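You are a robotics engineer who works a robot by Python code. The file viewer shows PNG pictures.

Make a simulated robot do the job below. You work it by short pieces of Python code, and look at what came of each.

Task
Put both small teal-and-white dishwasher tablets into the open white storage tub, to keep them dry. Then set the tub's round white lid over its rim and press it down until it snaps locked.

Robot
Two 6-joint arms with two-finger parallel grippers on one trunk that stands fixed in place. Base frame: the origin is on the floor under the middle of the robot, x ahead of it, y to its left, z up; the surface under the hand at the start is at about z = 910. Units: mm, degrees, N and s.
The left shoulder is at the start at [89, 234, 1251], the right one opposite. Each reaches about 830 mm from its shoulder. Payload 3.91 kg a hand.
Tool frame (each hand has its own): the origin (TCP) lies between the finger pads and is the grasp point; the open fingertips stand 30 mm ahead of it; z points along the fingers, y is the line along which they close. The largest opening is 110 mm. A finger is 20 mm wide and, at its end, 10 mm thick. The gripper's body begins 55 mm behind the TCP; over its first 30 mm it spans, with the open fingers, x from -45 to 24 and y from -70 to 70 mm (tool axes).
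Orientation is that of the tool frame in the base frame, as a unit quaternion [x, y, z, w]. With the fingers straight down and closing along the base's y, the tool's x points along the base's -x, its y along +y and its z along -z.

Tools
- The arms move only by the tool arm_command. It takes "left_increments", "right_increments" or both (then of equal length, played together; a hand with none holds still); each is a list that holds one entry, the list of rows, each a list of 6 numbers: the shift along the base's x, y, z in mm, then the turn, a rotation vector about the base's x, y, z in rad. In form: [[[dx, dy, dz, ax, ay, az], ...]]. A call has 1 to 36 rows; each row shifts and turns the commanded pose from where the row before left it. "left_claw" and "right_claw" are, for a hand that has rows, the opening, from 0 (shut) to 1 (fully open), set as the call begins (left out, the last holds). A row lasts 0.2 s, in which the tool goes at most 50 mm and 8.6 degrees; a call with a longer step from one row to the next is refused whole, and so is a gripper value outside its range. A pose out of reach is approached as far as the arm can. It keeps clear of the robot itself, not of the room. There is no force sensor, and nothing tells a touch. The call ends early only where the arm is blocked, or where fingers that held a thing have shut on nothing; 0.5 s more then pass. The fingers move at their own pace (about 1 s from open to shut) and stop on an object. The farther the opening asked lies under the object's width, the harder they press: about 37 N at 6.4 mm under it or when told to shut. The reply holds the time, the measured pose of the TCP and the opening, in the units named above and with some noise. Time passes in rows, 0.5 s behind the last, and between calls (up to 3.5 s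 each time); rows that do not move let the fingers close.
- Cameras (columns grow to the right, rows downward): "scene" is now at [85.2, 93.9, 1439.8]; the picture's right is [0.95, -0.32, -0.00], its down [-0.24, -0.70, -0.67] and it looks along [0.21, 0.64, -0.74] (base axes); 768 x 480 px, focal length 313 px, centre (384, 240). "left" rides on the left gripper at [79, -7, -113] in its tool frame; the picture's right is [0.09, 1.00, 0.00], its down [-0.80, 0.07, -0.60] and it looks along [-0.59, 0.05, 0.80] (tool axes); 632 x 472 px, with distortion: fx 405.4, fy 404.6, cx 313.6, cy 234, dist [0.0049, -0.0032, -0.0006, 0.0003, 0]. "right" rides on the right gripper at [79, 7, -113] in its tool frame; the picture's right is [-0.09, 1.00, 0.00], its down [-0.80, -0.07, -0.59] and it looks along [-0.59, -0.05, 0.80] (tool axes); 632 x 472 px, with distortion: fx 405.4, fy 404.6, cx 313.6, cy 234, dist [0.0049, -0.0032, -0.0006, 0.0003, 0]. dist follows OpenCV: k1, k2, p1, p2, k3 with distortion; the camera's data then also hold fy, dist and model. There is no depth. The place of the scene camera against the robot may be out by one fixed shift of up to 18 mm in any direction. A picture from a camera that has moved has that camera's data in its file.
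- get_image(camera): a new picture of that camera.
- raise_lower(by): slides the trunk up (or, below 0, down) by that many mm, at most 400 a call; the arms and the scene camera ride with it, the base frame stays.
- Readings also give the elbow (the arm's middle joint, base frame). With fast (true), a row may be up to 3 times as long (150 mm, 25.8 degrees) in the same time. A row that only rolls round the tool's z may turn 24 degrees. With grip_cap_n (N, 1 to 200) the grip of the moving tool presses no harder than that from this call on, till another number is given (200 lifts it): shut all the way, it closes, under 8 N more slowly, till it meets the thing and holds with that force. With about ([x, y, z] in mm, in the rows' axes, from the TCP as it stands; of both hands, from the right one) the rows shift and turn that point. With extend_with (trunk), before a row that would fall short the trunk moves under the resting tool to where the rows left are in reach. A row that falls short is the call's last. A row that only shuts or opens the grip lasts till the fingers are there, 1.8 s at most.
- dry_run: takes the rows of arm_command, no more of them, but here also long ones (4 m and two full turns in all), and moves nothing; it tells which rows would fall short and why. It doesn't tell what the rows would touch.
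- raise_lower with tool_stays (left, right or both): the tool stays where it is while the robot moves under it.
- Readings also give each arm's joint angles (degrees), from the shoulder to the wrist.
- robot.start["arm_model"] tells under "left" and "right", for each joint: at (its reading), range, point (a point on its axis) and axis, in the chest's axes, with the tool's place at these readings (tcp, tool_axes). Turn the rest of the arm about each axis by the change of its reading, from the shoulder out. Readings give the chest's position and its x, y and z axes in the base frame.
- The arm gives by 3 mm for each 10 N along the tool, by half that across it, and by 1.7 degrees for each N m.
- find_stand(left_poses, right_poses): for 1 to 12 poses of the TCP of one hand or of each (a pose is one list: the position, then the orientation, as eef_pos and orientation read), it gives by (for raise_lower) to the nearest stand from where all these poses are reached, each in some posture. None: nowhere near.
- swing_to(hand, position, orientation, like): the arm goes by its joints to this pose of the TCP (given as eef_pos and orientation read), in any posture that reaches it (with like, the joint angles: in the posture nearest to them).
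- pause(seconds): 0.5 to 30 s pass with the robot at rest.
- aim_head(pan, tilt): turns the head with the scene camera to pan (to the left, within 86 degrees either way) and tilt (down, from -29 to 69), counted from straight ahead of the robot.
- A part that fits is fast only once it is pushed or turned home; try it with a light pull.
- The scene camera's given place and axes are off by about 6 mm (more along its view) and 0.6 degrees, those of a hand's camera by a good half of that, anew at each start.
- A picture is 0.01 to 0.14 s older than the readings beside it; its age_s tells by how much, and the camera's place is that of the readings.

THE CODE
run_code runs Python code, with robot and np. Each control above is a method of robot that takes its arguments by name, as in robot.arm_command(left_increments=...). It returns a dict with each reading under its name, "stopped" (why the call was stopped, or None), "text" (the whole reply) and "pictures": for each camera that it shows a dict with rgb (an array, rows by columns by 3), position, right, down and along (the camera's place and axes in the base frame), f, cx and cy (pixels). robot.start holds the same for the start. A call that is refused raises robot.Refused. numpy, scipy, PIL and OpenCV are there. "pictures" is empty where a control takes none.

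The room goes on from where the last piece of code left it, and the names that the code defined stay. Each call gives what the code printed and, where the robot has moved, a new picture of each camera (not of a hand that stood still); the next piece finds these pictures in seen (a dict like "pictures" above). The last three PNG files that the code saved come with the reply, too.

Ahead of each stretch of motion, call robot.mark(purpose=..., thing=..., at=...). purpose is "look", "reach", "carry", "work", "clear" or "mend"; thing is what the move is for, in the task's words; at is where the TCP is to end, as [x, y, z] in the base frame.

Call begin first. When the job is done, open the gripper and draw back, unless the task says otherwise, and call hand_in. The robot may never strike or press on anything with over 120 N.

Request:
begin()

```text
The code runs in /workdir/runs/start0.
time_s: 0.0
left_eef_pos: [263.7, 344.6, 1304.4]
left_orientation: [0.001, 1.0, 0.0, -0.001]
left_finger_gap: 110.2
left_joint angles: [33.7, 131.0, 0.0, 128.7, -37.8, 93.1, -143.7]
left_elbow: [19.7, 502.1, 1465.3]
right_eef_pos: [590.6, 117.8, 1309.7]
right_orientation: [0.001, 1.0, 0.0, -0.001]
right_finger_gap: 110.0
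right_joint angles: [117.9, -11.2, 0.0, 8.5, 27.5, -115.1, 37.4]
right_elbow: [366.9, -41.8, 1397.6]
trunk travel left (down, up): [-743.0, 197.0]
chest position: [4.8, 2.8, 1247.7]
chest axes: [[1.0, -0.0002, -0.0033], [0.0002, 1.0, -0.0026], [0.0033, 0.0026, 1.0]]
head pan, tilt: [71.4, 47.7]
at 0 s; pictures: scene, right, left
```

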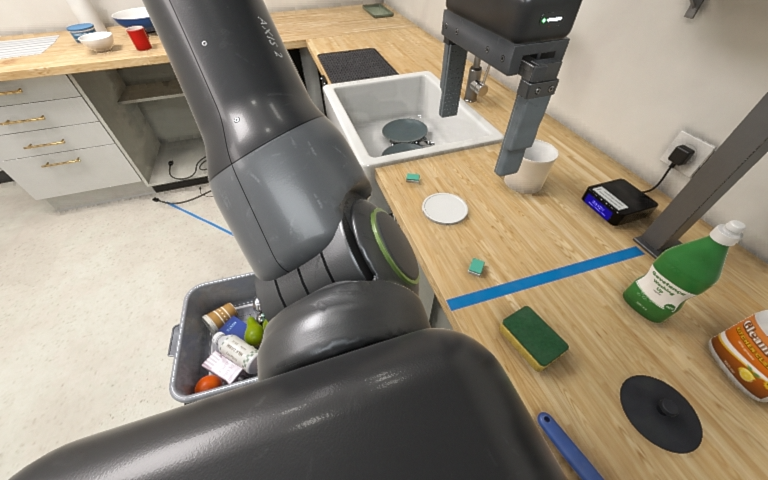

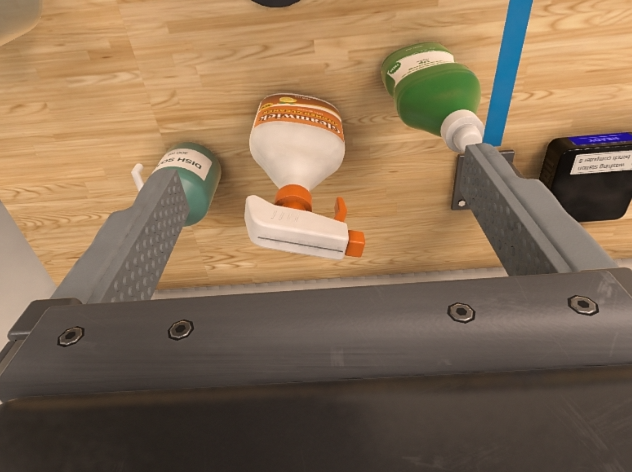

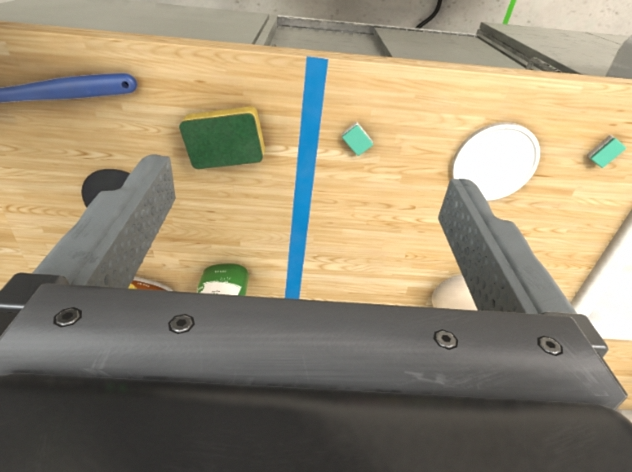

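```python
import cv2, pprint
from PIL import Image
S=robot.start
print(S.keys())
print(S['text'])
pprint.pprint(S['arm_model'])
for k,p in S['pictures'].items():
    print(k,{a:b for a,b in p.items() if a!='rgb'})
def crop(p,box,s,name):
    im=Image.fromarray(np.asarray(p['rgb']).astype(np.uint8)).crop(box)
    im=im.resize((im.width*s,im.height*s),Image.BICUBIC); im.save(name)
crop(S['pictures']['scene'],(380,120,600,300),5,'a.png')
crop(S['pictures']['left'],(320,90,632,330),4,'b.png')
```

```text
dict_keys(['stopped', 'text', 'time_s', 'left_eef_pos', 'left_orientation', 'left_finger_gap', 'left_joint angles', 'left_elbow', 'right_eef_pos', 'right_orientation', 'right_finger_gap', 'right_joint angles', 'right_elbow', 'trunk travel left (down, up)', 'chest position', 'chest axes', 'head pan, tilt', 'pictures', 'arm_model'])
time_s: 0.0
left_eef_pos: [263.7, 344.6, 1304.4]
left_orientation: [0.001, 1.0, 0.0, -0.001]
left_finger_gap: 110.2
left_joint angles: [33.7, 131.0, 0.0, 128.7, -37.8, 93.1, -143.7]
left_elbow: [19.7, 502.1, 1465.3]
right_eef_pos: [590.6, 117.8, 1309.7]
right_orientation: [0.001, 1.0, 0.0, -0.001]
right_finger_gap: 110.0
right_joint angles: [117.9, -11.2, 0.0, 8.5, 27.5, -115.1, 37.4]
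right_elbow: [366.9, -41.8, 1397.6]
trunk travel left (down, up): [-743.0, 197.0]
chest position: [4.8, 2.8, 1247.7]
chest axes: [[1.0, -0.0002, -0.0033], [0.0002, 1.0, -0.0026], [0.0033, 0.0026, 1.0]]
head pan, tilt: [71.4, 47.7]
{'left': {'at': [33.71, 130.96, 0.0, 128.75, -37.77, 93.09, -143.69],
          'axis': [[0.0008, -0.9683, -0.2499],
                   [0.8301, -0.1387, 0.5402],
                   [0.0, 0.0, 0.0],
                   [0.4981, 0.6199, -0.6063],
                   [-0.8043, 0.5915, -0.056],
                   [0.5921, 0.8058, 0.0066],
                   [-0.0055, -0.0041, 1.0]],
          'point': [[75.9, 161.8, 0.9],
                    [85.5, 231.1, 3.9],
                    [59.2, 312.2, 65.2],
                    [14.3, 498.6, 219.0],
                    [95.4, 454.0, 240.0],
                    [254.1, 337.4, 251.1],
                    [254.4, 337.6, 196.1]],
          'range': [[-66.0, 170.0],
                    [-23.0, 147.0],
                    [0.0, 0.0],
                    [2.0, 144.0],
                    [-164.0, 164.0],
                    [-115.0, 115.0],
                    [-172.0, 172.0]],
          'slides': [False, False, False, False, False, False, False],
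          'tcp': [255.1, 338.2, 61.1],
          'tool_axes': [[-1.0, 0.0, -0.0055],
                        [0.0, 1.0, 0.0041],
                        [0.0055, 0.0041, -1.0]]},
 'right': {'at': [117.91, -11.17, 0.0, 8.52, 27.53, -115.05, 37.37],
           'axis': [[-0.0008, -0.9695, 0.2449],
                    [0.4709, -0.2164, -0.8552],
                    [0.0, 0.0, 0.0],
                    [0.379, -0.8258, 0.4176],
                    [0.7181, 0.5471, 0.4301],
                    [0.6058, -0.7956, 0.0004],
                    [0.0061, 0.0042, -1.0]],
           'point': [[75.9, -168.2, 0.0],
                     [91.1, -232.0, 24.5],
                     [174.8, -177.3, 56.7],
                     [360.5, -45.4, 149.0],
                     [438.8, 2.7, 172.9],
                     [580.5, 110.5, 257.7],
                     [580.8, 110.8, 202.7]],
           'range': [[-66.0, 170.0],
                     [-23.0, 147.0],
                     [0.0, 0.0],
                     [2.0, 144.0],
                     [-164.0, 164.0],
                     [-115.0, 115.0],
                     [-172.0, 172.0]],
           'slides': [False, False, False, False, False, False, False],
           'tcp': [581.6, 111.3, 67.7],
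           'tool_axes': [[-1.0, 0.0015, -0.0061],
                         [0.0014, 1.0, 0.0042],
                         [0.0061, 0.0042, -1.0]]}}
scene {'position': array([  85.2,   93.9, 1439.8]), 'right': array([ 0.9475, -0.3199, -0.0023]), 'down': array([-0.2386, -0.702 , -0.671 ]), 'along': array([ 0.213 ,  0.6363, -0.7415]), 'f': 312.9, 'cx': 384.0, 'cy': 240.0, 'age_s': 0.051}
right {'position': array([ 513.7,  124.8, 1424.5]), 'right': array([ 9.02e-02,  9.96e-01, -5.00e-04]), 'down': array([ 0.8005, -0.0721,  0.5951]), 'along': array([ 0.5926, -0.0541, -0.8036]), 'f': 405.4, 'cx': 313.6, 'cy': 234.0, 'fy': 404.6, 'dist': array([ 0.0049, -0.0032, -0.0006,  0.0003,  0.    ]), 'model': 'radial', 'age_s': 0.041}
left {'position': array([ 185.2,  337.8, 1419.2]), 'right': array([-8.820e-02,  9.961e-01, -5.000e-04]), 'down': array([0.8015, 0.0713, 0.5938]), 'along': array([ 0.5915,  0.052 , -0.8047]), 'f': 405.4, 'cx': 313.6, 'cy': 234.0, 'fy': 404.6, 'dist': array([ 0.0049, -0.0032, -0.0006,  0.0003,  0.    ]), 'model': 'radial', 'age_s': 0.038}
at 0 s; pictures: a.png, b.png
```

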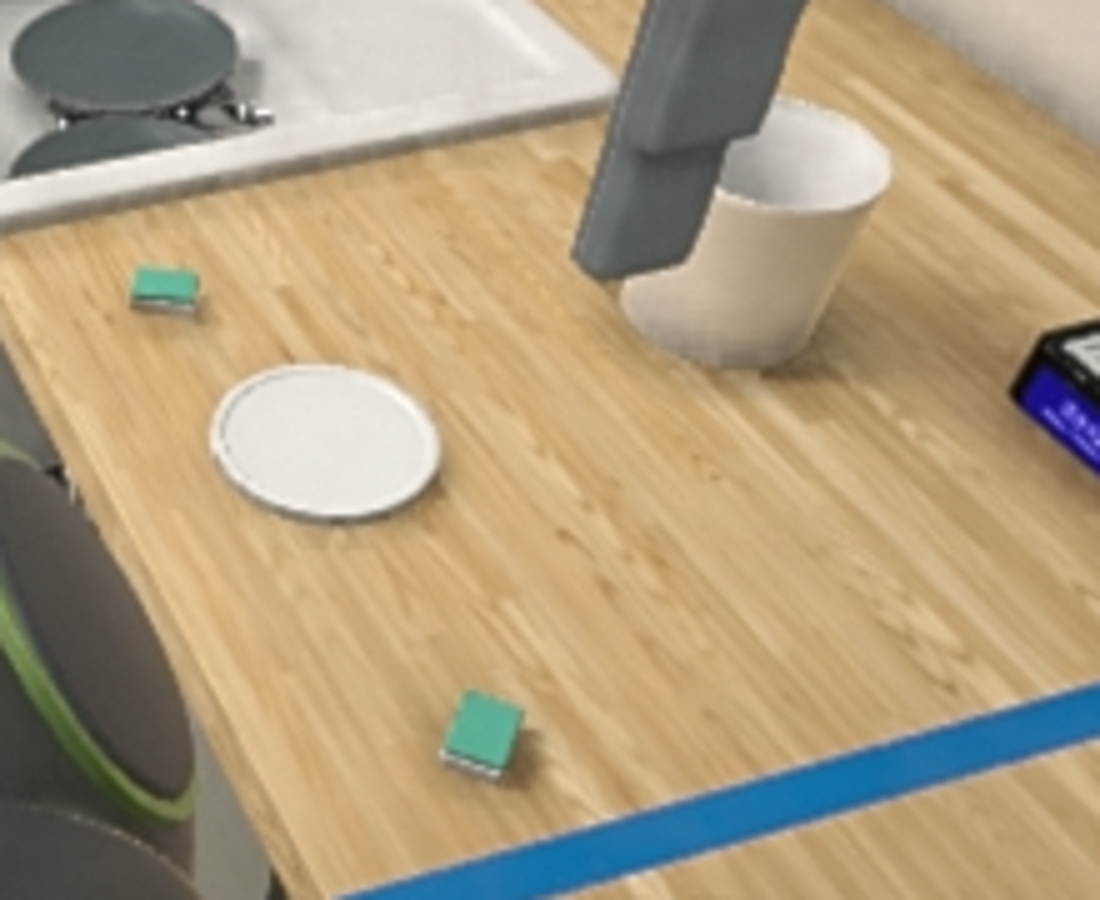

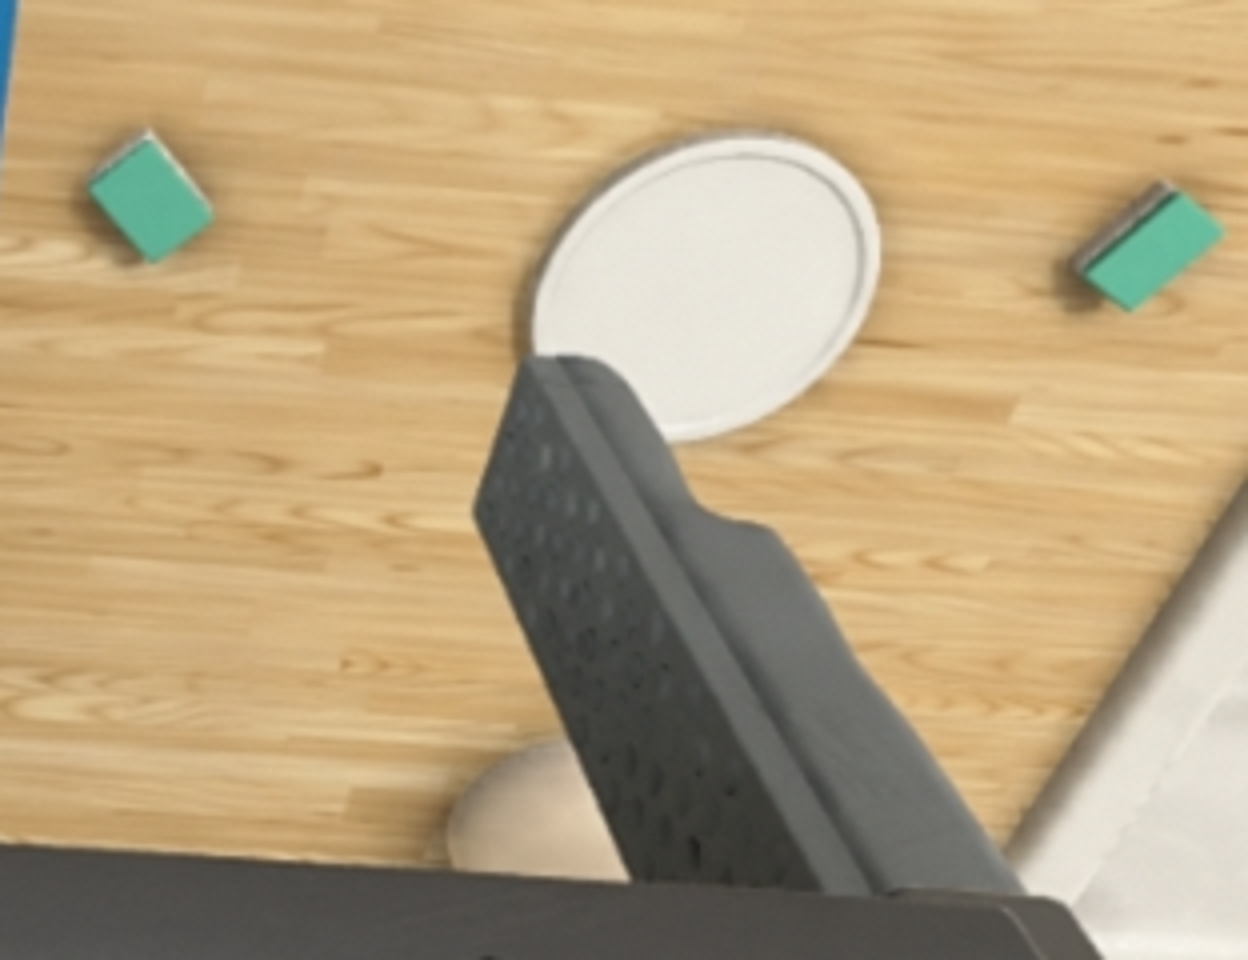

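```python
from scipy.spatial.transform import Rotation as Rot
from scipy.optimize import least_squares
def K(p): return np.array([[p['f'],0,p['cx']],[0,p.get('fy',p['f']),p['cy']],[0,0,1.]])
def Rm(p):
    M=np.array([p['right'],p['down'],p['along']],float)
    u,s,vt=np.linalg.svd(M); return u@vt
def ray(p,u,v):
    d=np.array(p.get('dist',np.zeros(5)),float)
    x=cv2.undistortPoints(np.array([[[u,v]]],float),K(p),d)[0,0]
    r=Rm(p).T@np.array([x[0],x[1],1.]); return r/np.linalg.norm(r)
def onz(p,u,v,z):
    r=ray(p,u,v); o=np.array(p['position'],float); return o+r*(z-o[2])/r[2]
def proj(p,P):
    P=np.atleast_2d(np.array(P,float)); c=(P-np.array(p['position']))@Rm(p).T
    d=np.array(p.get('dist',np.zeros(5)),float)
    return cv2.projectPoints(c,np.zeros(3),np.zeros(3),K(p),d)[0][:,0]
def tri(obs):
    A=np.zeros((3,3));b=np.zeros(3)
    for p,u,v in obs:
        r=ray(p,u,v);M=np.eye(3)-np.outer(r,r);A+=M;b+=M@np.array(p['position'])
    X=np.linalg.solve(A,b)
    return X.round(1),[np.round(proj(p,X)[0]-[u,v],1) for p,u,v in obs]
sc0=S['pictures']['scene'];l0=S['pictures']['left']
A=lambda x,y:(380+x/5-.5,120+y/5-.5)
B=lambda x,y:(320+x/4-.5,90+y/4-.5)
np.set_printoptions(suppress=True,precision=2)
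print('tab1',tri([(sc0,*A(484,729)),(l0,*B(151,200))]))
print('tab2',tri([(sc0,*A(166,284)),(l0,*B(1154,251))]))
print('lid',tri([(sc0,*A(325,438)),(l0,*B(706,290))]))
for z in (910,922):
  print(z)
  for nm,pts in dict(t1=[(148,139),(214,212),(154,263),(90,188)],t2=[(1180,192),(1225,233),(1130,312),(1084,272)]).items():
    q=np.array([onz(l0,*B(*a),z) for a in pts]);print(nm,q,q.mean(0),np.linalg.norm(q-np.roll(q,1,0),axis=1))
  for nm,pts in dict(t1=[(470,690),(524,708),(500,770),(443,752)],t2=[(138,267),(199,270),(196,302),(132,298)],lid=[(210,437),(440,450),(320,364),(335,518)],tub=[(620,295),(740,368),(810,335)]).items():
    q=np.array([onz(sc0,*A(*a),z) for a in pts]);print('sc',nm,q,q.mean(0),np.linalg.norm(q-np.roll(q,1,0),axis=1))
```

```text
tab1 (array([396.9, 413.9, 914.6]), [array([-0.2,  0. ]), array([-0.1,  0.3])])
tab2 (array([392.8, 762. , 901.5]), [array([-0.9, -0. ]), array([-1.6,  1.6])])
lid (array([420.4, 613.9, 901.7]), [array([-0.9,  0.1]), array([-1. ,  1.5])])
910
t1 [[377.66 410.56 910.  ]
 [400.77 436.35 910.  ]
 [420.9  419.22 910.  ]
 [396.   393.97 910.  ]] [398.83 415.02 910.  ] [24.73 34.63 26.43 35.46]
t2 [[365.94 753.5  910.  ]
 [378.6  776.26 910.  ]
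 [409.67 759.5  910.  ]
 [396.49 736.15 910.  ]] [387.67 756.35 910.  ] [35.14 26.04 35.3  26.82]
sc t1 [[405.04 437.43 910.  ]
 [422.03 421.17 910.  ]
 [395.42 395.58 910.  ]
 [377.55 411.46 910.  ]] [400.01 416.41 910.  ] [37.82 23.52 36.91 23.92]
sc t2 [[381.35 770.37 910.  ]
 [412.94 756.6  910.  ]
 [399.81 729.88 910.  ]
 [367.66 744.66 910.  ]] [390.44 750.38 910.  ] [29.13 34.46 29.77 35.38]
sc lid [[363.08 624.85 910.  ]
 [468.15 578.83 910.  ]
 [441.01 659.21 910.  ]
 [396.88 552.1  910.  ]] [417.28 603.75 910.  ] [ 80.22 114.71  84.84 115.84]
sc tub [[624.81 659.85 910.  ]
 [649.13 584.81 910.  ]
 [701.77 596.21 910.  ]] [658.57 613.63 910.  ] [99.86 78.88 53.86]
922
t1 [[373.12 408.84 922.  ]
 [395.69 434.03 922.  ]
 [415.34 417.3  922.  ]
 [391.04 392.65 922.  ]] [393.8 413.2 922. ] [24.15 33.82 25.81 34.62]
t2 [[361.68 743.71 922.  ]
 [374.04 765.92 922.  ]
 [404.38 749.56 922.  ]
 [391.51 726.76 922.  ]] [382.9  746.49 922.  ] [34.31 25.43 34.47 26.19]
sc t1 [[397.8  429.65 922.  ]
 [414.4  413.75 922.  ]
 [388.4  388.74 922.  ]
 [370.93 404.27 922.  ]] [392.88 409.1  922.  ] [36.96 22.99 36.08 23.37]
sc t2 [[374.65 755.05 922.  ]
 [405.51 741.59 922.  ]
 [392.68 715.47 922.  ]
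 [361.27 729.92 922.  ]] [383.53 735.51 922.  ] [28.47 33.67 29.1  34.58]
sc lid [[356.78 612.83 922.  ]
 [459.48 567.85 922.  ]
 [432.95 646.41 922.  ]
 [389.82 541.73 922.  ]] [409.76 592.2  922.  ] [ 78.4  112.11  82.92 113.22]
sc tub [[612.59 647.03 922.  ]
 [636.36 573.69 922.  ]
 [687.8  584.84 922.  ]] [645.58 601.85 922.  ] [97.6  77.1  52.64]
at 0 s; pictures: none, as the robot has not moved
```

```python
def circfit(P):
    P=np.asarray(P)[:,:2]
    f=lambda q:np.linalg.norm(P-q[:2],axis=1)-q[2]
    r=least_squares(f,[*P.mean(0),50]);return r.x,np.abs(r.fun).max()
lo=[(533,320),(548,268),(600,200),(680,148),(750,135),(820,150),(865,195),(880,250),(860,325),(800,390),(740,428),(680,441)]
li=[(750,154),(820,174),(858,240),(848,305),(800,365),(690,165)]
so=[(210,437),(232,390),(320,364),(400,388),(440,450),(410,497),(335,518),(250,493)]
for z in (900,910,920):
    print(z,circfit([onz(l0,*B(*a),z) for a in lo]),circfit([onz(l0,*B(*a),z) for a in li]),circfit([onz(sc0,*A(*a),z) for a in so]))
tt=[(772,98),(830,108),(875,135),(891,168),(872,202),(810,212),(760,206),(718,190)]
tb=[(620,298),(640,332),(690,360),(740,368),(790,356),(810,335)]
for z in (980,1000,1020,1040): print('top',z,circfit([onz(sc0,*A(*a),z) for a in tt]))
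for z in (900,910): print('bot',z,circfit([onz(sc0,*A(*a),z) for a in tb]),circfit([onz(l0,*B(*a),z) for a in [(446,830),(462,790),(510,755),(565,742)]]))
```

```text
900 (array([422.02, 615.96,  59.02]), np.float64(0.8841767527818192)) (array([419.38, 616.63,  50.37]), np.float64(0.40078811839602224)) (array([423.99, 616.01,  58.67]), np.float64(1.0268497140386756))
910 (array([417.46, 610.6 ,  57.89]), np.float64(0.8671471544722422)) (array([414.87, 611.25,  49.4 ]), np.float64(0.3930687785940066)) (array([417.71, 606.33,  57.58]), np.float64(1.0078269333023897))
920 (array([412.9 , 605.24,  56.75]), np.float64(0.8501175556868645)) (array([410.36, 605.88,  48.43]), np.float64(0.38534943896946316)) (array([411.44, 596.66,  56.49]), np.float64(0.9888041524001494))
top 980 (array([705.71, 666.98,  57.53]), np.float64(2.43931275944761))
top 1000 (array([678.72, 642.05,  55.03]), np.float64(2.333209551262925))
top 1020 (array([651.73, 617.12,  52.53]), np.float64(2.227106342948616))
top 1040 (array([624.74, 592.19,  50.03]), np.float64(2.121003135401466))
bot 900 (array([677.17, 642.08,  50.93]), np.float64(0.6994395670524796)) (array([677.2 , 638.32,  45.87]), np.float64(0.008064851567567644))
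bot 910 (array([666.2 , 631.92,  49.98]), np.float64(0.6864821834724211)) (array([667.73, 632.54,  44.99]), np.float64(0.007909519314814872))
at 0 s; pictures: none, as the robot has not moved
```

```python
AM=S['arm_model']['left']
cur=S
def fk(q,st=None,full=False):
    st=st or cur
    R=np.eye(3);t=np.zeros(3);pts=[]
    for i in range(7):
        a=np.array(AM['axis'][i],float);p=np.array(AM['point'][i],float)
        pts.append(R@p+t)
        if np.linalg.norm(a)<.5: continue
        Ri=Rot.from_rotvec(a/np.linalg.norm(a)*np.radians(q[i]-AM['at'][i])).as_matrix()
        t=t+R@(p-Ri@p);R=R@Ri
    C=np.array(st['chest axes']).T;c=np.array(st['chest position'])
    P=C@(R@np.array(AM['tcp'])+t)+c;Rt=C@R@np.array(AM['tool_axes']).T
    if full: return P,Rt,[C@p+c for p in pts]
    return P,Rt
print(fk(AM['at']))
idx=[0,1,3,4,5,6]
lo_=np.array([AM['range'][i][0] for i in idx]);hi_=np.array([AM['range'][i][1] for i in idx])
def ik(P,R,q0):
    def f(x):
        q=np.zeros(7);q[idx]=x;p,r=fk(q)
        return np.r_[p-P,300*Rot.from_matrix(r@R.as_matrix().T).as_rotvec()]
    r=least_squares(f,np.clip(np.array(q0)[idx],lo_+.01,hi_-.01),bounds=(lo_,hi_))
    q=np.zeros(7);q[idx]=r.x;return q,np.linalg.norm(r.fun)
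R0=Rot.from_quat([0,1,0,0])
def ori(yaw,tilt=0,tdir=0):
    # fingers down, turned by yaw, then fingertips leaned outwards towards direction tdir
    ax=np.array([np.sin(np.radians(tdir)),-np.cos(np.radians(tdir)),0])
    return Rot.from_rotvec(ax*np.radians(tilt))*Rot.from_euler('z',yaw,degrees=True)*R0
print(ori(0,30,0).as_matrix())
q=S['left_joint angles']
for P,R in [([380,400,1100],ori(46.7)),([399,415,943],ori(46.7)),([399,415,1050],ori(46.7)),([655,622,1050],ori(35,20,35)),([655,622,1030],ori(35,25,35)),([388,756,1050],ori(-29)),([388,756,943],ori(-29)),([388,756,943],ori(61)),([375,580,943],ori(125)),([375,580,943],ori(-55)),([624,602,1043],ori(-55)),([624,602,1043],ori(125))]:
    q,e=ik(np.array(P),R,q);print(P,q,round(e,1))
```

```text
(array([ 260.17,  341.11, 1307.08]), array([[-1.,  0.,  0.],
       [ 0.,  1.,  0.],
       [-0.,  0., -1.]]))
[[-0.87  0.    0.5 ]
 [ 0.    1.    0.  ]
 [-0.5   0.   -0.87]]
[380, 400, 1100] [ -25.58  141.77    0.    121.61  -53.6    42.46 -112.37] 0.0
[399, 415, 943] [ -56.68  147.      0.    115.24  -49.71   12.09 -123.42] 43.2
[399, 415, 1050] [ -39.02  147.      0.    116.43  -47.61   31.01 -120.26] 3.5
[655, 622, 1050] [ -58.37  147.      0.     73.2   -16.75   23.02 -172.  ] 113.1
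[655, 622, 1030] [ -60.03  147.      0.     75.69  -17.36   15.36 -172.  ] 111.6
[388, 756, 1050] [ -57.79  125.42    0.     91.73  -99.97   23.1  -172.  ] 176.3
[388, 756, 943] [ -66.    125.17    0.     91.62 -102.23   13.13 -172.  ] 150.1
[388, 756, 943] [ -66.    125.81    0.     70.12  -23.25   39.18 -164.33] 79.3
[375, 580, 943] [-66.   137.28   0.    91.13 -25.9   26.44 -82.96] 4.8
[375, 580, 943] [ -66.    136.91    0.    107.03 -115.22    9.84 -172.  ] 79.6
[624, 602, 1043] [ -66.    147.      0.     63.92 -164.    -44.15 -108.84] 135.1
[624, 602, 1043] [ -66.    147.      0.     63.92 -164.    -44.14   71.16] 135.1
at 0 s; pictures: none, as the robot has not moved
```

```python
AX=[np.array(a,float)/max(np.linalg.norm(a),1e-9) for a in AM['axis']];PT=[np.array(p,float) for p in AM['point']]
KX=[np.array([[0,-a[2],a[1]],[a[2],0,-a[0]],[-a[1],a[0],0]]) for a in AX];KX2=[k@k for k in KX]
TA=np.array(AM['tool_axes']).T;TC=np.array(AM['tcp'],float)
CC=np.array(S['chest axes']).T;c0=np.array(S['chest position'],float)
def fkj(q,dz=0):
    R=CC.copy();t=c0+[0,0,dz];pts=[];axs=[]
    for i in idx:
        pts.append(R@PT[i]+t);axs.append(R@AX[i])
        th=np.radians(q[i]-AM['at'][i]);Ri=np.eye(3)+np.sin(th)*KX[i]+(1-np.cos(th))*KX2[i]
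        t=t+R@(PT[i]-Ri@PT[i]);R=R@Ri
    return R@TC+t,R@TA,np.array(pts),np.array(axs)
def ik(P,R,q0,dz=0,it=60):
    q=np.array(q0,float);M=R.as_matrix();P=np.array(P,float)
    for k in range(it):
        p,r,pts,axs=fkj(q,dz)
        e=np.r_[P-p,200*cv2.Rodrigues(M@r.T)[0][:,0]]
        n=np.linalg.norm(e)
        if n<.05:break
        J=np.r_[np.cross(axs,p-pts).T,200*axs.T]
        d=np.linalg.solve(J.T@J+(20+n*2)*np.eye(6),J.T@e)
        d*=min(1,.5/np.abs(d).max())
        q[idx]=np.clip(q[idx]+np.degrees(d),lo_,hi_)
    return q,n
rng=np.random.default_rng(0)
def allik(P,R,dz=0,n=25):
    out=[]
    for k in range(n):
        q=np.zeros(7);q[idx]=rng.uniform(lo_,hi_)
        q,e=ik(P,R,q,dz)
        if e<.5 and not any(np.abs(q-o).max()<3 for o in out): out.append(q)
    return sorted(out,key=lambda q:-q[1])
import time;t0=time.time()
for nm,P,R in [('t1',[399,415,943],ori(46.7)),('t1b',[399,415,943],ori(-43.3)),('tub20',[655,622,1050],ori(35,20,35)),('tub0',[668,632,1050],ori(35)),('t2',[388,756,943],ori(-29)),('t2b',[388,756,943],ori(61)),('lid',[375,580,943],ori(125)),('lidtub',[624,602,1043],ori(125))]:
    for dz in (0,-100,-200):
        print(nm,dz,[o.round().astype(int).tolist() for o in allik(P,R,dz)])
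print(time.time()-t0)
```

```text
t1 0 [[8, 51, 0, 115, 56, -113, 69], [8, 51, 0, 115, -124, 113, -111]]
t1 -100 []
t1 -200 [[-20, 141, 0, 115, 133, -52, 61], [-20, 141, 0, 115, -47, 52, -119]]
t1b 0 [[8, 51, 0, 115, 56, -113, -21], [8, 51, 0, 115, -124, 113, 159]]
t1b -100 []
t1b -200 [[-20, 141, 0, 115, 133, -52, -29]]
tub20 0 [[56, 49, 0, 39, 28, -86, 11], [56, 49, 0, 39, -152, 86, -169]]
tub20 -100 [[67, 52, 0, 37, 25, -95, 9], [67, 52, 0, 37, -155, 95, -171]]
tub20 -200 [[87, 52, 0, 20, 14, -95, 2]]
tub0 0 []
tub0 -100 []
tub0 -200 []
t2 0 [[21, 69, 0, 41, 62, -89, -69], [21, 69, 0, 41, -118, 89, 111]]
t2 -100 [[23, 78, 0, 48, 67, -99, -65], [23, 78, 0, 48, -113, 99, 115]]
t2 -200 [[36, 82, 0, 45, 62, -111, -67]]
t2b 0 [[21, 69, 0, 41, 62, -89, 21], [21, 69, 0, 41, -118, 89, -159]]
t2b -100 [[23, 78, 0, 48, 67, -99, 25], [23, 78, 0, 48, -113, 99, -155]]
t2b -200 [[36, 82, 0, 45, 62, -111, 23], [36, 82, 0, 45, -118, 111, -157]]
lid 0 [[-5, 75, 0, 94, 75, -86, 127], [-5, 75, 0, 94, -105, 86, -53]]
lid -100 [[-33, 118, 0, 96, 117, -55, 122], [-33, 118, 0, 96, -63, 55, -58], [-10, 96, 0, 97, -85, 79, -50], [-10, 96, 0, 97, 95, -79, 130]]
lid -200 []
lidtub 0 []
lidtub -100 []
lidtub -200 []
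4.16823410987854
at 0 s; pictures: none, as the robot has not moved
```

```python
r0=S['pictures']['right']
print('pole base',onz(sc0,655,243,910),onz(r0,485,180,910))
print('green top',tri([(sc0,735,227),(r0,468,140)]),'base',onz(sc0,650,303,910))
print('edge',onz(l0,0,21,910),onz(l0,320,55,910),onz(l0,630,80,910),onz(sc0,372,170,910),onz(sc0,445,315,910))
print('sink',onz(sc0,380,167,910),onz(sc0,503,141,910),'wall',onz(sc0,560,122,910),onz(sc0,700,215,910))
for dz in (0,60,120):
  for nm,P,R in [('t1',[399,415,943],ori(46.7)),('t1 tilt',[392,408,943],ori(46.7,20,46.7)),('pre',[399,415,1030],ori(46.7)),('pre tilt',[375,390,1030],ori(46.7,20,46.7)),('tub',[655,622,1050],ori(46.7,20,46.7)),('t2',[388,756,943],ori(151)),('t2pre',[388,756,1030],ori(151)),('lidtub',[620,600,1043],ori(125,10,35))]:
    for o in allik(P,R,dz):
        if o[5]>0: print(dz,nm,o.round(), 'elbow',fkj(o,dz)[2][2].round(),'wrist',fkj(o,dz)[2][4].round())
```

```text
pole base [813.83 342.96 910.  ] [819.02 343.85 910.  ]
green top (array([ 654.6,  231.7, 1123.3]), [array([-1.1, -1.3]), array([-2.9, -0. ])]) base [670.42 228.4  910.  ]
edge [294.23  -6.57 910.  ] [297.88 355.05 910.  ] [293.45 733.24 910.  ] [291.34 815.76 910.  ] [285.05 331.98 910.  ]
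sink [317.61 822.32 910.  ] [733.76 830.33 910.  ] wall [989.56 874.05 910.  ] [997.86 377.42 910.  ]
0 t1 [   8.   51.    0.  115. -124.  113. -111.] elbow [ 142.  504. 1032.] wrist [ 399.  415. 1133.]
0 t1 tilt [   2.   43.    0.  128. -150.  112. -113.] elbow [112. 475. 995.] wrist [ 347.  361. 1122.]
0 tub [  58.   48.    0.   38. -157.   87. -157.] elbow [ 353.  453. 1168.] wrist [ 610.  575. 1229.]
0 t2 [  21.   69.    0.   41. -118.   89.  -69.] elbow [ 176.  557. 1146.] wrist [ 388.  756. 1133.]
0 t2pre [  22.   77.    0.   47. -113.   98.  -65.] elbow [ 167.  570. 1188.] wrist [ 388.  756. 1220.]
0 lidtub [  53.   50.    0.   44. -148.   98.  -77.] elbow [ 336.  467. 1156.] wrist [ 593.  581. 1230.]
60 t1 [   4.   43.    0.  110. -134.  108. -118.] elbow [ 125.  474. 1056.] wrist [ 399.  415. 1133.]
60 t1 tilt [  -3.   35.    0.  122. -160.  104. -121.] elbow [  85.  436. 1021.] wrist [ 347.  361. 1122.]
60 pre [  10.   54.    0.  117. -119.  114. -107.] elbow [ 149.  517. 1111.] wrist [ 399.  415. 1220.]
60 tub [  54.   45.    0.   33. -157.   79. -157.] elbow [ 351.  446. 1206.] wrist [ 610.  575. 1229.]
60 t2 [  24.   64.    0.   31. -123.   83.  -74.] elbow [ 198.  541. 1181.] wrist [ 388.  756. 1133.]
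60 t2pre [  20.   72.    0.   44. -116.   92.  -67.] elbow [ 171.  562. 1219.] wrist [ 388.  756. 1220.]
60 lidtub [  50.   47.    0.   41. -148.   91.  -78.] elbow [ 331.  461. 1192.] wrist [ 593.  581. 1230.]
120 t1 [   2.   37.    0.  102. -142.  102. -125.] elbow [ 113.  443. 1088.] wrist [ 399.  415. 1133.]
120 pre [   6.   47.    0.  112. -129.  110. -115.] elbow [ 132.  488. 1131.] wrist [ 399.  415. 1220.]
120 pre tilt [  -2.   35.    0.  129. -159.  111. -118.] elbow [  86.  437. 1082.] wrist [ 330.  343. 1209.]
120 tub [  55.   42.    0.   22. -158.   69. -159.] elbow [ 359.  433. 1259.] wrist [ 610.  575. 1229.]
120 t2pre [  22.   66.    0.   37. -120.   86.  -71.] elbow [ 186.  549. 1251.] wrist [ 388.  756. 1220.]
120 lidtub [  49.   44.    0.   33. -149.   82.  -80.] elbow [ 334.  448. 1237.] wrist [ 593.  581. 1230.]
at 0 s; pictures: none, as the robot has not moved
```

```python
robot.mark(purpose="reach",thing="first dishwasher tablet",at=[398,414,945])
cur=robot.raise_lower(by=100)
print(cur['text'])
qs=[o for o in allik([392,408,1040],ori(46.7),100) if o[5]>0];print(qs)
qa=np.array(cur['left_joint angles'])
for s in np.linspace(0,1,7):
    p,r,pts,_=fkj(qa+(qs[0]-qa)*s,100);print(p.round(),r[:,2],pts[2].round())
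```

```text
time_s: 1.7
left_eef_pos: [266.0, 344.1, 1404.1]
left_orientation: [0.001, 1.0, 0.0, -0.001]
left_finger_gap: 110.2
left_joint angles: [33.6, 131.0, 0.0, 128.7, -37.7, 93.0, -143.8]
left_elbow: [16.8, 503.3, 1567.6]
right_eef_pos: [591.3, 119.6, 1409.5]
right_orientation: [0.001, 1.0, 0.0, -0.002]
right_finger_gap: 110.0
right_joint angles: [117.9, -11.2, 0.0, 8.4, 27.5, -115.0, 37.3]
right_elbow: [365.5, -41.4, 1497.4]
trunk travel left (down, up): [-843.0, 97.0]
chest position: [4.2, 3.9, 1347.8]
chest axes: [[1.0, 0.0, -0.0037], [0.0, 1.0, -0.0029], [0.0037, 0.0029, 1.0]]
head pan, tilt: [71.4, 47.7]
[array([   6.86,   50.03,    0.  ,  116.63, -124.17,  112.88, -109.66])]
[ 260.  341. 1407.] [ 0. -0. -1.] [  20.  502. 1566.]
[ 303.  377. 1369.] [ 0.02  0.01 -1.  ] [  68.  545. 1511.]
[ 343.  405. 1318.] [ 0.05  0.01 -1.  ] [ 107.  572. 1442.]
[ 375.  422. 1256.] [ 0.07  0.01 -1.  ] [ 134.  581. 1364.]
[ 395.  429. 1187.] [ 0.07  0.   -1.  ] [ 148.  573. 1281.]
[ 401.  425. 1113.] [ 0.05  0.   -1.  ] [ 149.  546. 1200.]
[ 392.  408. 1040.] [ 0. -0. -1.] [ 137.  502. 1127.]
at 2 s; pictures: scene, right, left
```

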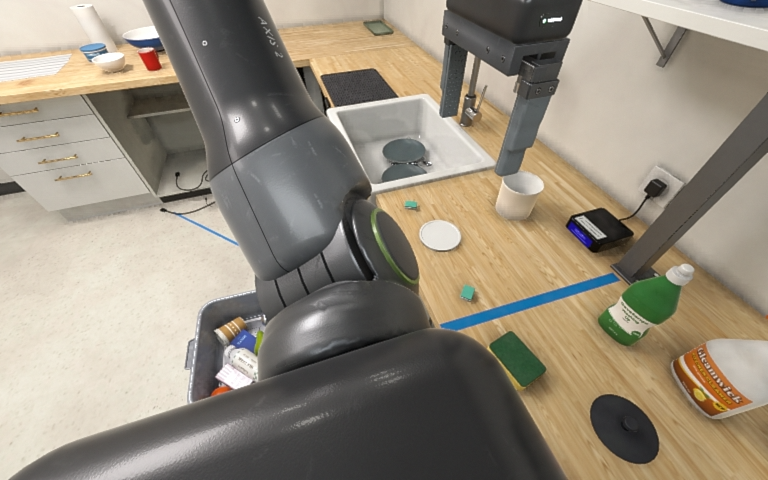

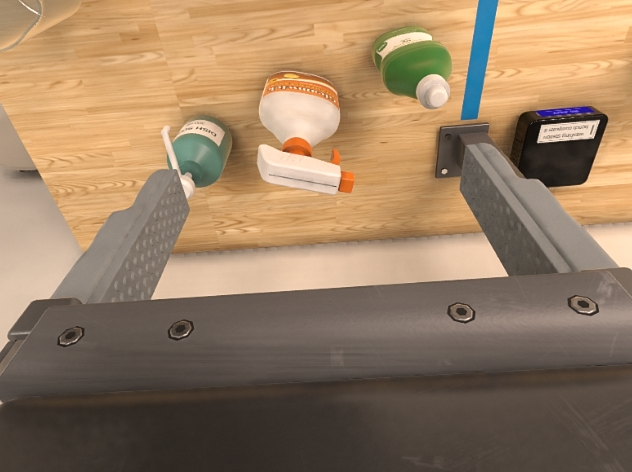

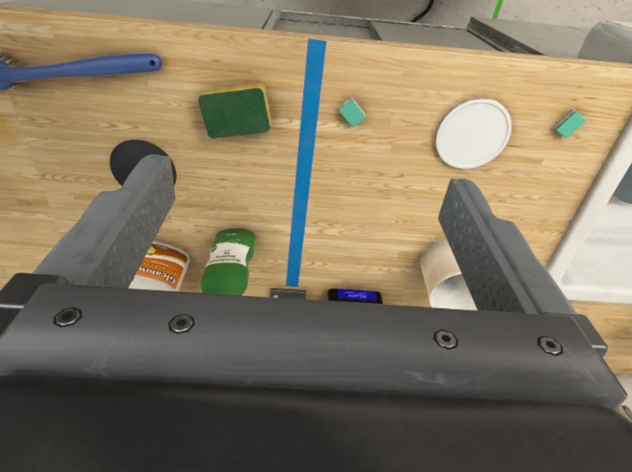

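```python
sc1=seen['scene'];l1=seen['left']
cur=robot.swing_to(hand='left',position=[394,410,1040],orientation=ori(46.7).as_quat().tolist(),like=qs[0].tolist())
print(cur['text'])
```

```text
time_s: 5.7
left_eef_pos: [394.5, 410.9, 1039.3]
left_orientation: [-0.395, 0.919, -0.002, 0.0]
left_finger_gap: 110.2
left_joint angles: [6.8, 50.4, 0.0, 117.2, -123.6, 112.7, -109.2]
left_elbow: [137.2, 505.1, 1129.5]
right_eef_pos: [592.0, 119.4, 1410.8]
right_orientation: [0.001, 1.0, 0.0, -0.002]
right_finger_gap: 110.0
right_joint angles: [118.4, -11.2, 0.0, 7.5, 27.6, -114.6, 37.1]
right_elbow: [363.7, -41.6, 1503.2]
trunk travel left (down, up): [-843.0, 97.0]
chest position: [5.8, 4.1, 1349.1]
chest axes: [[1.0, 0.0, -0.0039], [0.0, 1.0, -0.0027], [0.0039, 0.0027, 1.0]]
head pan, tilt: [71.4, 47.7]
at 6 s; pictures: scene, left
```

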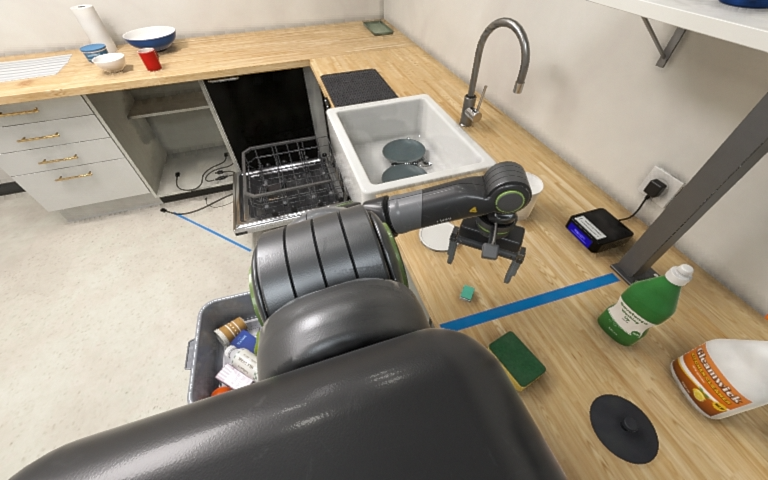

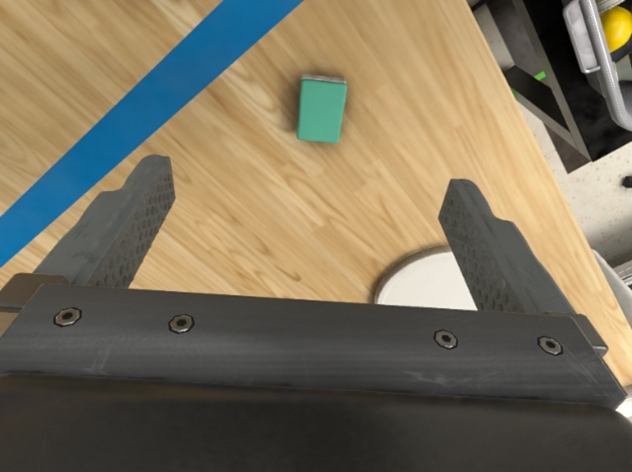

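```python
l2=seen['left'];st2=cur
def avg(cam,n=4):
    ps=[robot.get_image(camera=cam)['pictures'][cam] for _ in range(n)]
    p=dict(ps[0]);p['rgb']=np.mean([np.asarray(x['rgb'],float) for x in ps],0)
    for k in ('position','right','down','along'): p[k]=np.mean([x[k] for x in ps],0)
    return p
crop(l2,(280,60,370,160),10,'a.png')
crop(l2,(360,160,520,320),6,'b.png')
crop(l1,(320,80,600,190),5,'c.png')
print({a:b for a,b in l2.items() if a!='rgb'})
```

```text
{'position': array([ 344.9,  349.3, 1153.6]), 'right': array([-0.78,  0.62, -0.  ]), 'down': array([0.5 , 0.63, 0.59]), 'along': array([ 0.37,  0.46, -0.81]), 'f': 405.4, 'cx': 313.6, 'cy': 234.0, 'fy': 404.6, 'dist': array([ 0., -0., -0.,  0.,  0.]), 'model': 'radial', 'age_s': 0.042}
at 6 s; pictures: a.png, b.png, c.png
```

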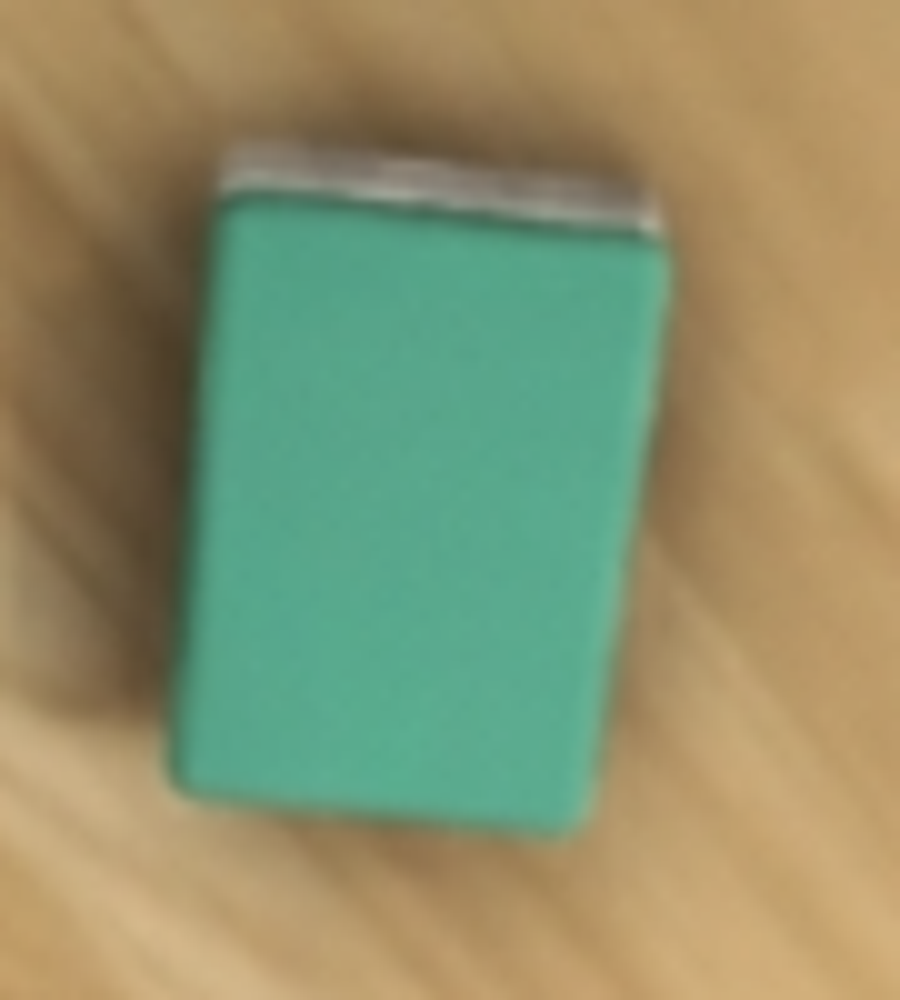

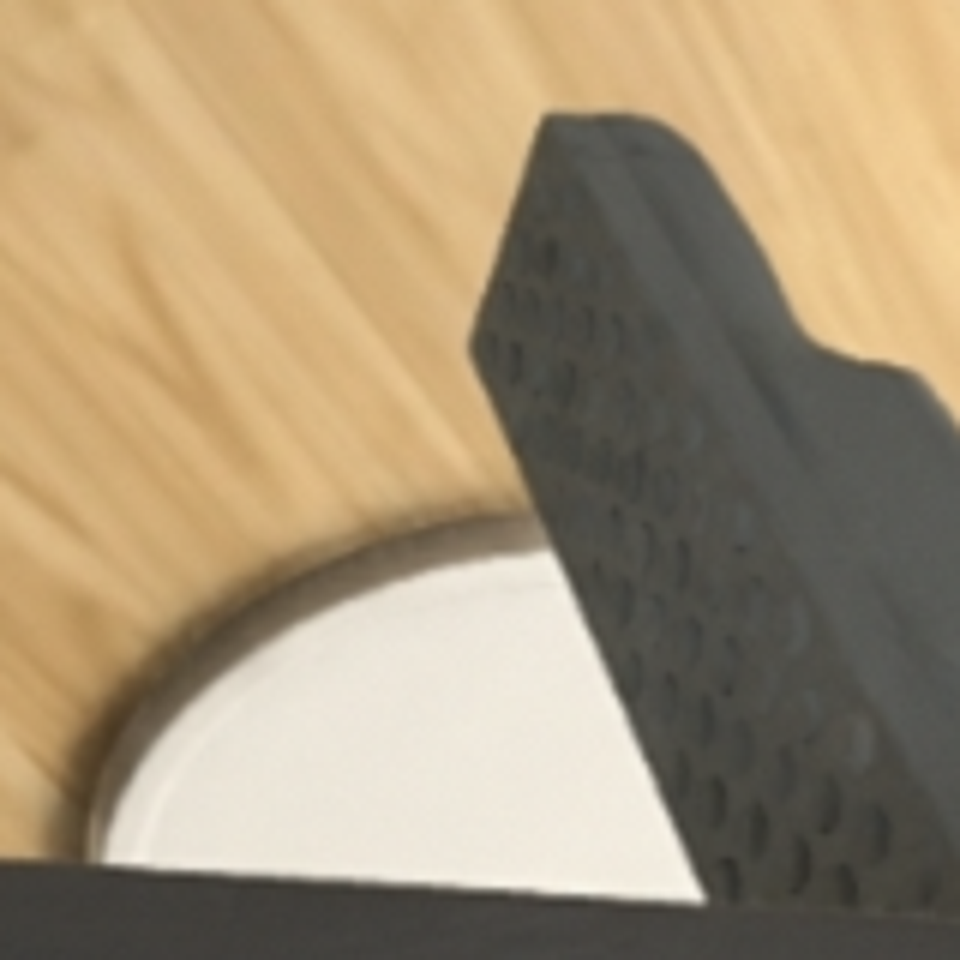

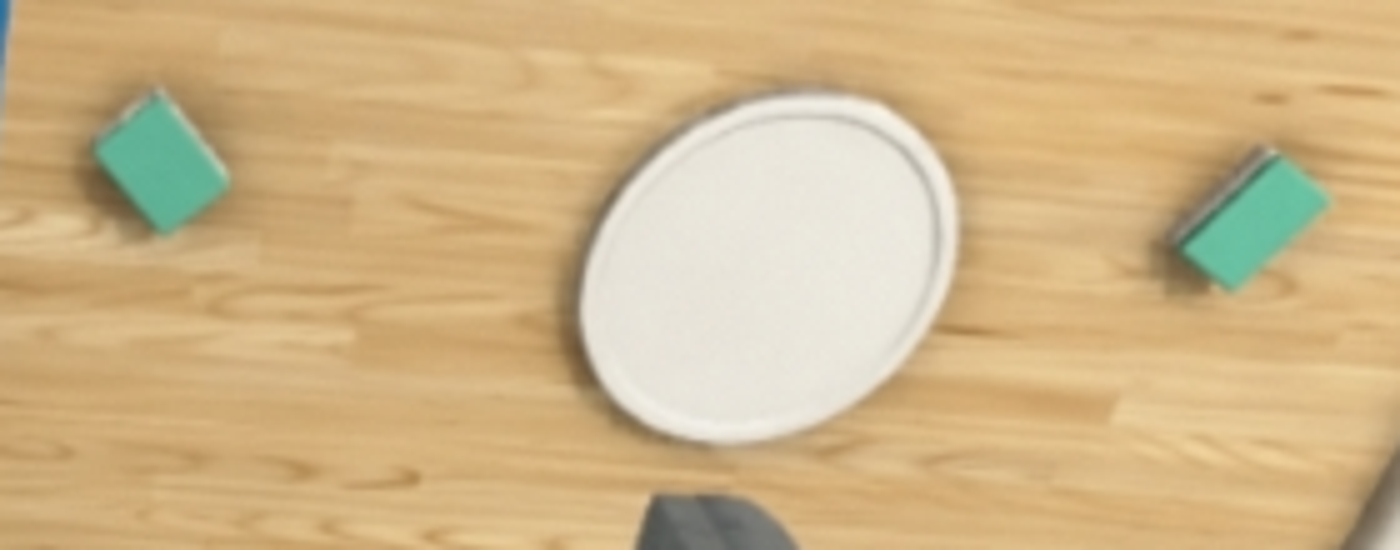

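```python
def C(box,s): return lambda x,y:(box[0]+x/s-.5,box[1]+y/s-.5)
def toolpose(st): return np.array(st['left_eef_pos'],float),Rot.from_quat(st['left_orientation'])
P,R=toolpose(st2)
print('cam in tool',R.inv().apply(l2['position']-P), R.inv().apply(Rm(l2)))
for t in [(10,55.1,30),(-10,55.1,30),(10,-55.1,30),(-10,-55.1,30)]: print(t,proj(l2,P+R.apply(t)))
c=C((360,160),6);print(c(543,115),c(468,347))
crop(l2,(120,140,200,230),10,'a.png')
c=C((280,60),10);c1=C((320,80),5)
t1c=[c(222,205),c(672,248),c(588,840),c(170,795)]
print(tri([(l2,*np.mean(t1c,0)),(l0,*B(151,200)),(l1,*c1(162,166))]))
for z in (915,920,925):
    q=np.array([onz(l2,*a,z) for a in t1c]);print(q.mean(0),np.linalg.norm(q-np.roll(q,1,0),axis=1))
def rect(p,z,x0=280,x1=800,y0=200,y1=850,s=1.):
    X,Y=np.meshgrid(np.arange(x0,x1,1/s),np.arange(y1,y0,-1/s))
    Pw=np.c_[X.ravel(),Y.ravel(),np.full(X.size,float(z))]
    cc=(Pw-np.array(p['position']))@Rm(p).T
    x=cc[:,0]/cc[:,2];y=cc[:,1]/cc[:,2];d=np.array(p.get('dist',np.zeros(5)));r2=x*x+y*y
    k=1+d[0]*r2+d[1]*r2*r2
    u=p['f']*(x*k+2*d[2]*x*y+d[3]*(r2+2*x*x))+p['cx'];v=p.get('fy',p['f'])*(y*k+d[2]*(r2+2*y*y)+2*d[3]*x*y)+p['cy']
    u[(cc[:,2]<=0)|(r2>3)]=-10
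    return cv2.remap(np.asarray(p['rgb']).astype(np.float32),u.reshape(X.shape).astype(np.float32),v.reshape(X.shape).astype(np.float32),cv2.INTER_CUBIC)
def save(a,n): Image.fromarray(np.clip(a,0,255).astype(np.uint8)).save(n)
save(np.hstack([rect(p,910) for p in (l0,l1,l2)]),'b.png')
```

```text
cam in tool [  79.01   -6.82 -114.15] [[ 0.09  1.   -0.  ]
 [-0.8   0.07 -0.59]
 [-0.59  0.05  0.8 ]]
(10, 55.1, 30) [[453.71 168.6 ]]
(-10, 55.1, 30) [[439.76 210.85]]
(10, -55.1, 30) [[170.28 145.17]]
(-10, -55.1, 30) [[176.11 190.62]]
(450.0, 178.66666666666666) (437.5, 217.33333333333334)
(array([390.8, 412.7, 930.2]), [array([-0.3, -1.7]), array([0.7, 0.7]), array([-0.1, -0.2])])
[394.96 418.58 915.  ] [35.86 25.89 36.4  26.3 ]
[393.91 417.13 920.  ] [35.11 25.34 35.64 25.75]
[392.86 415.68 925.  ] [34.36 24.8  34.88 25.2 ]
at 6 s; pictures: a.png, b.png
```

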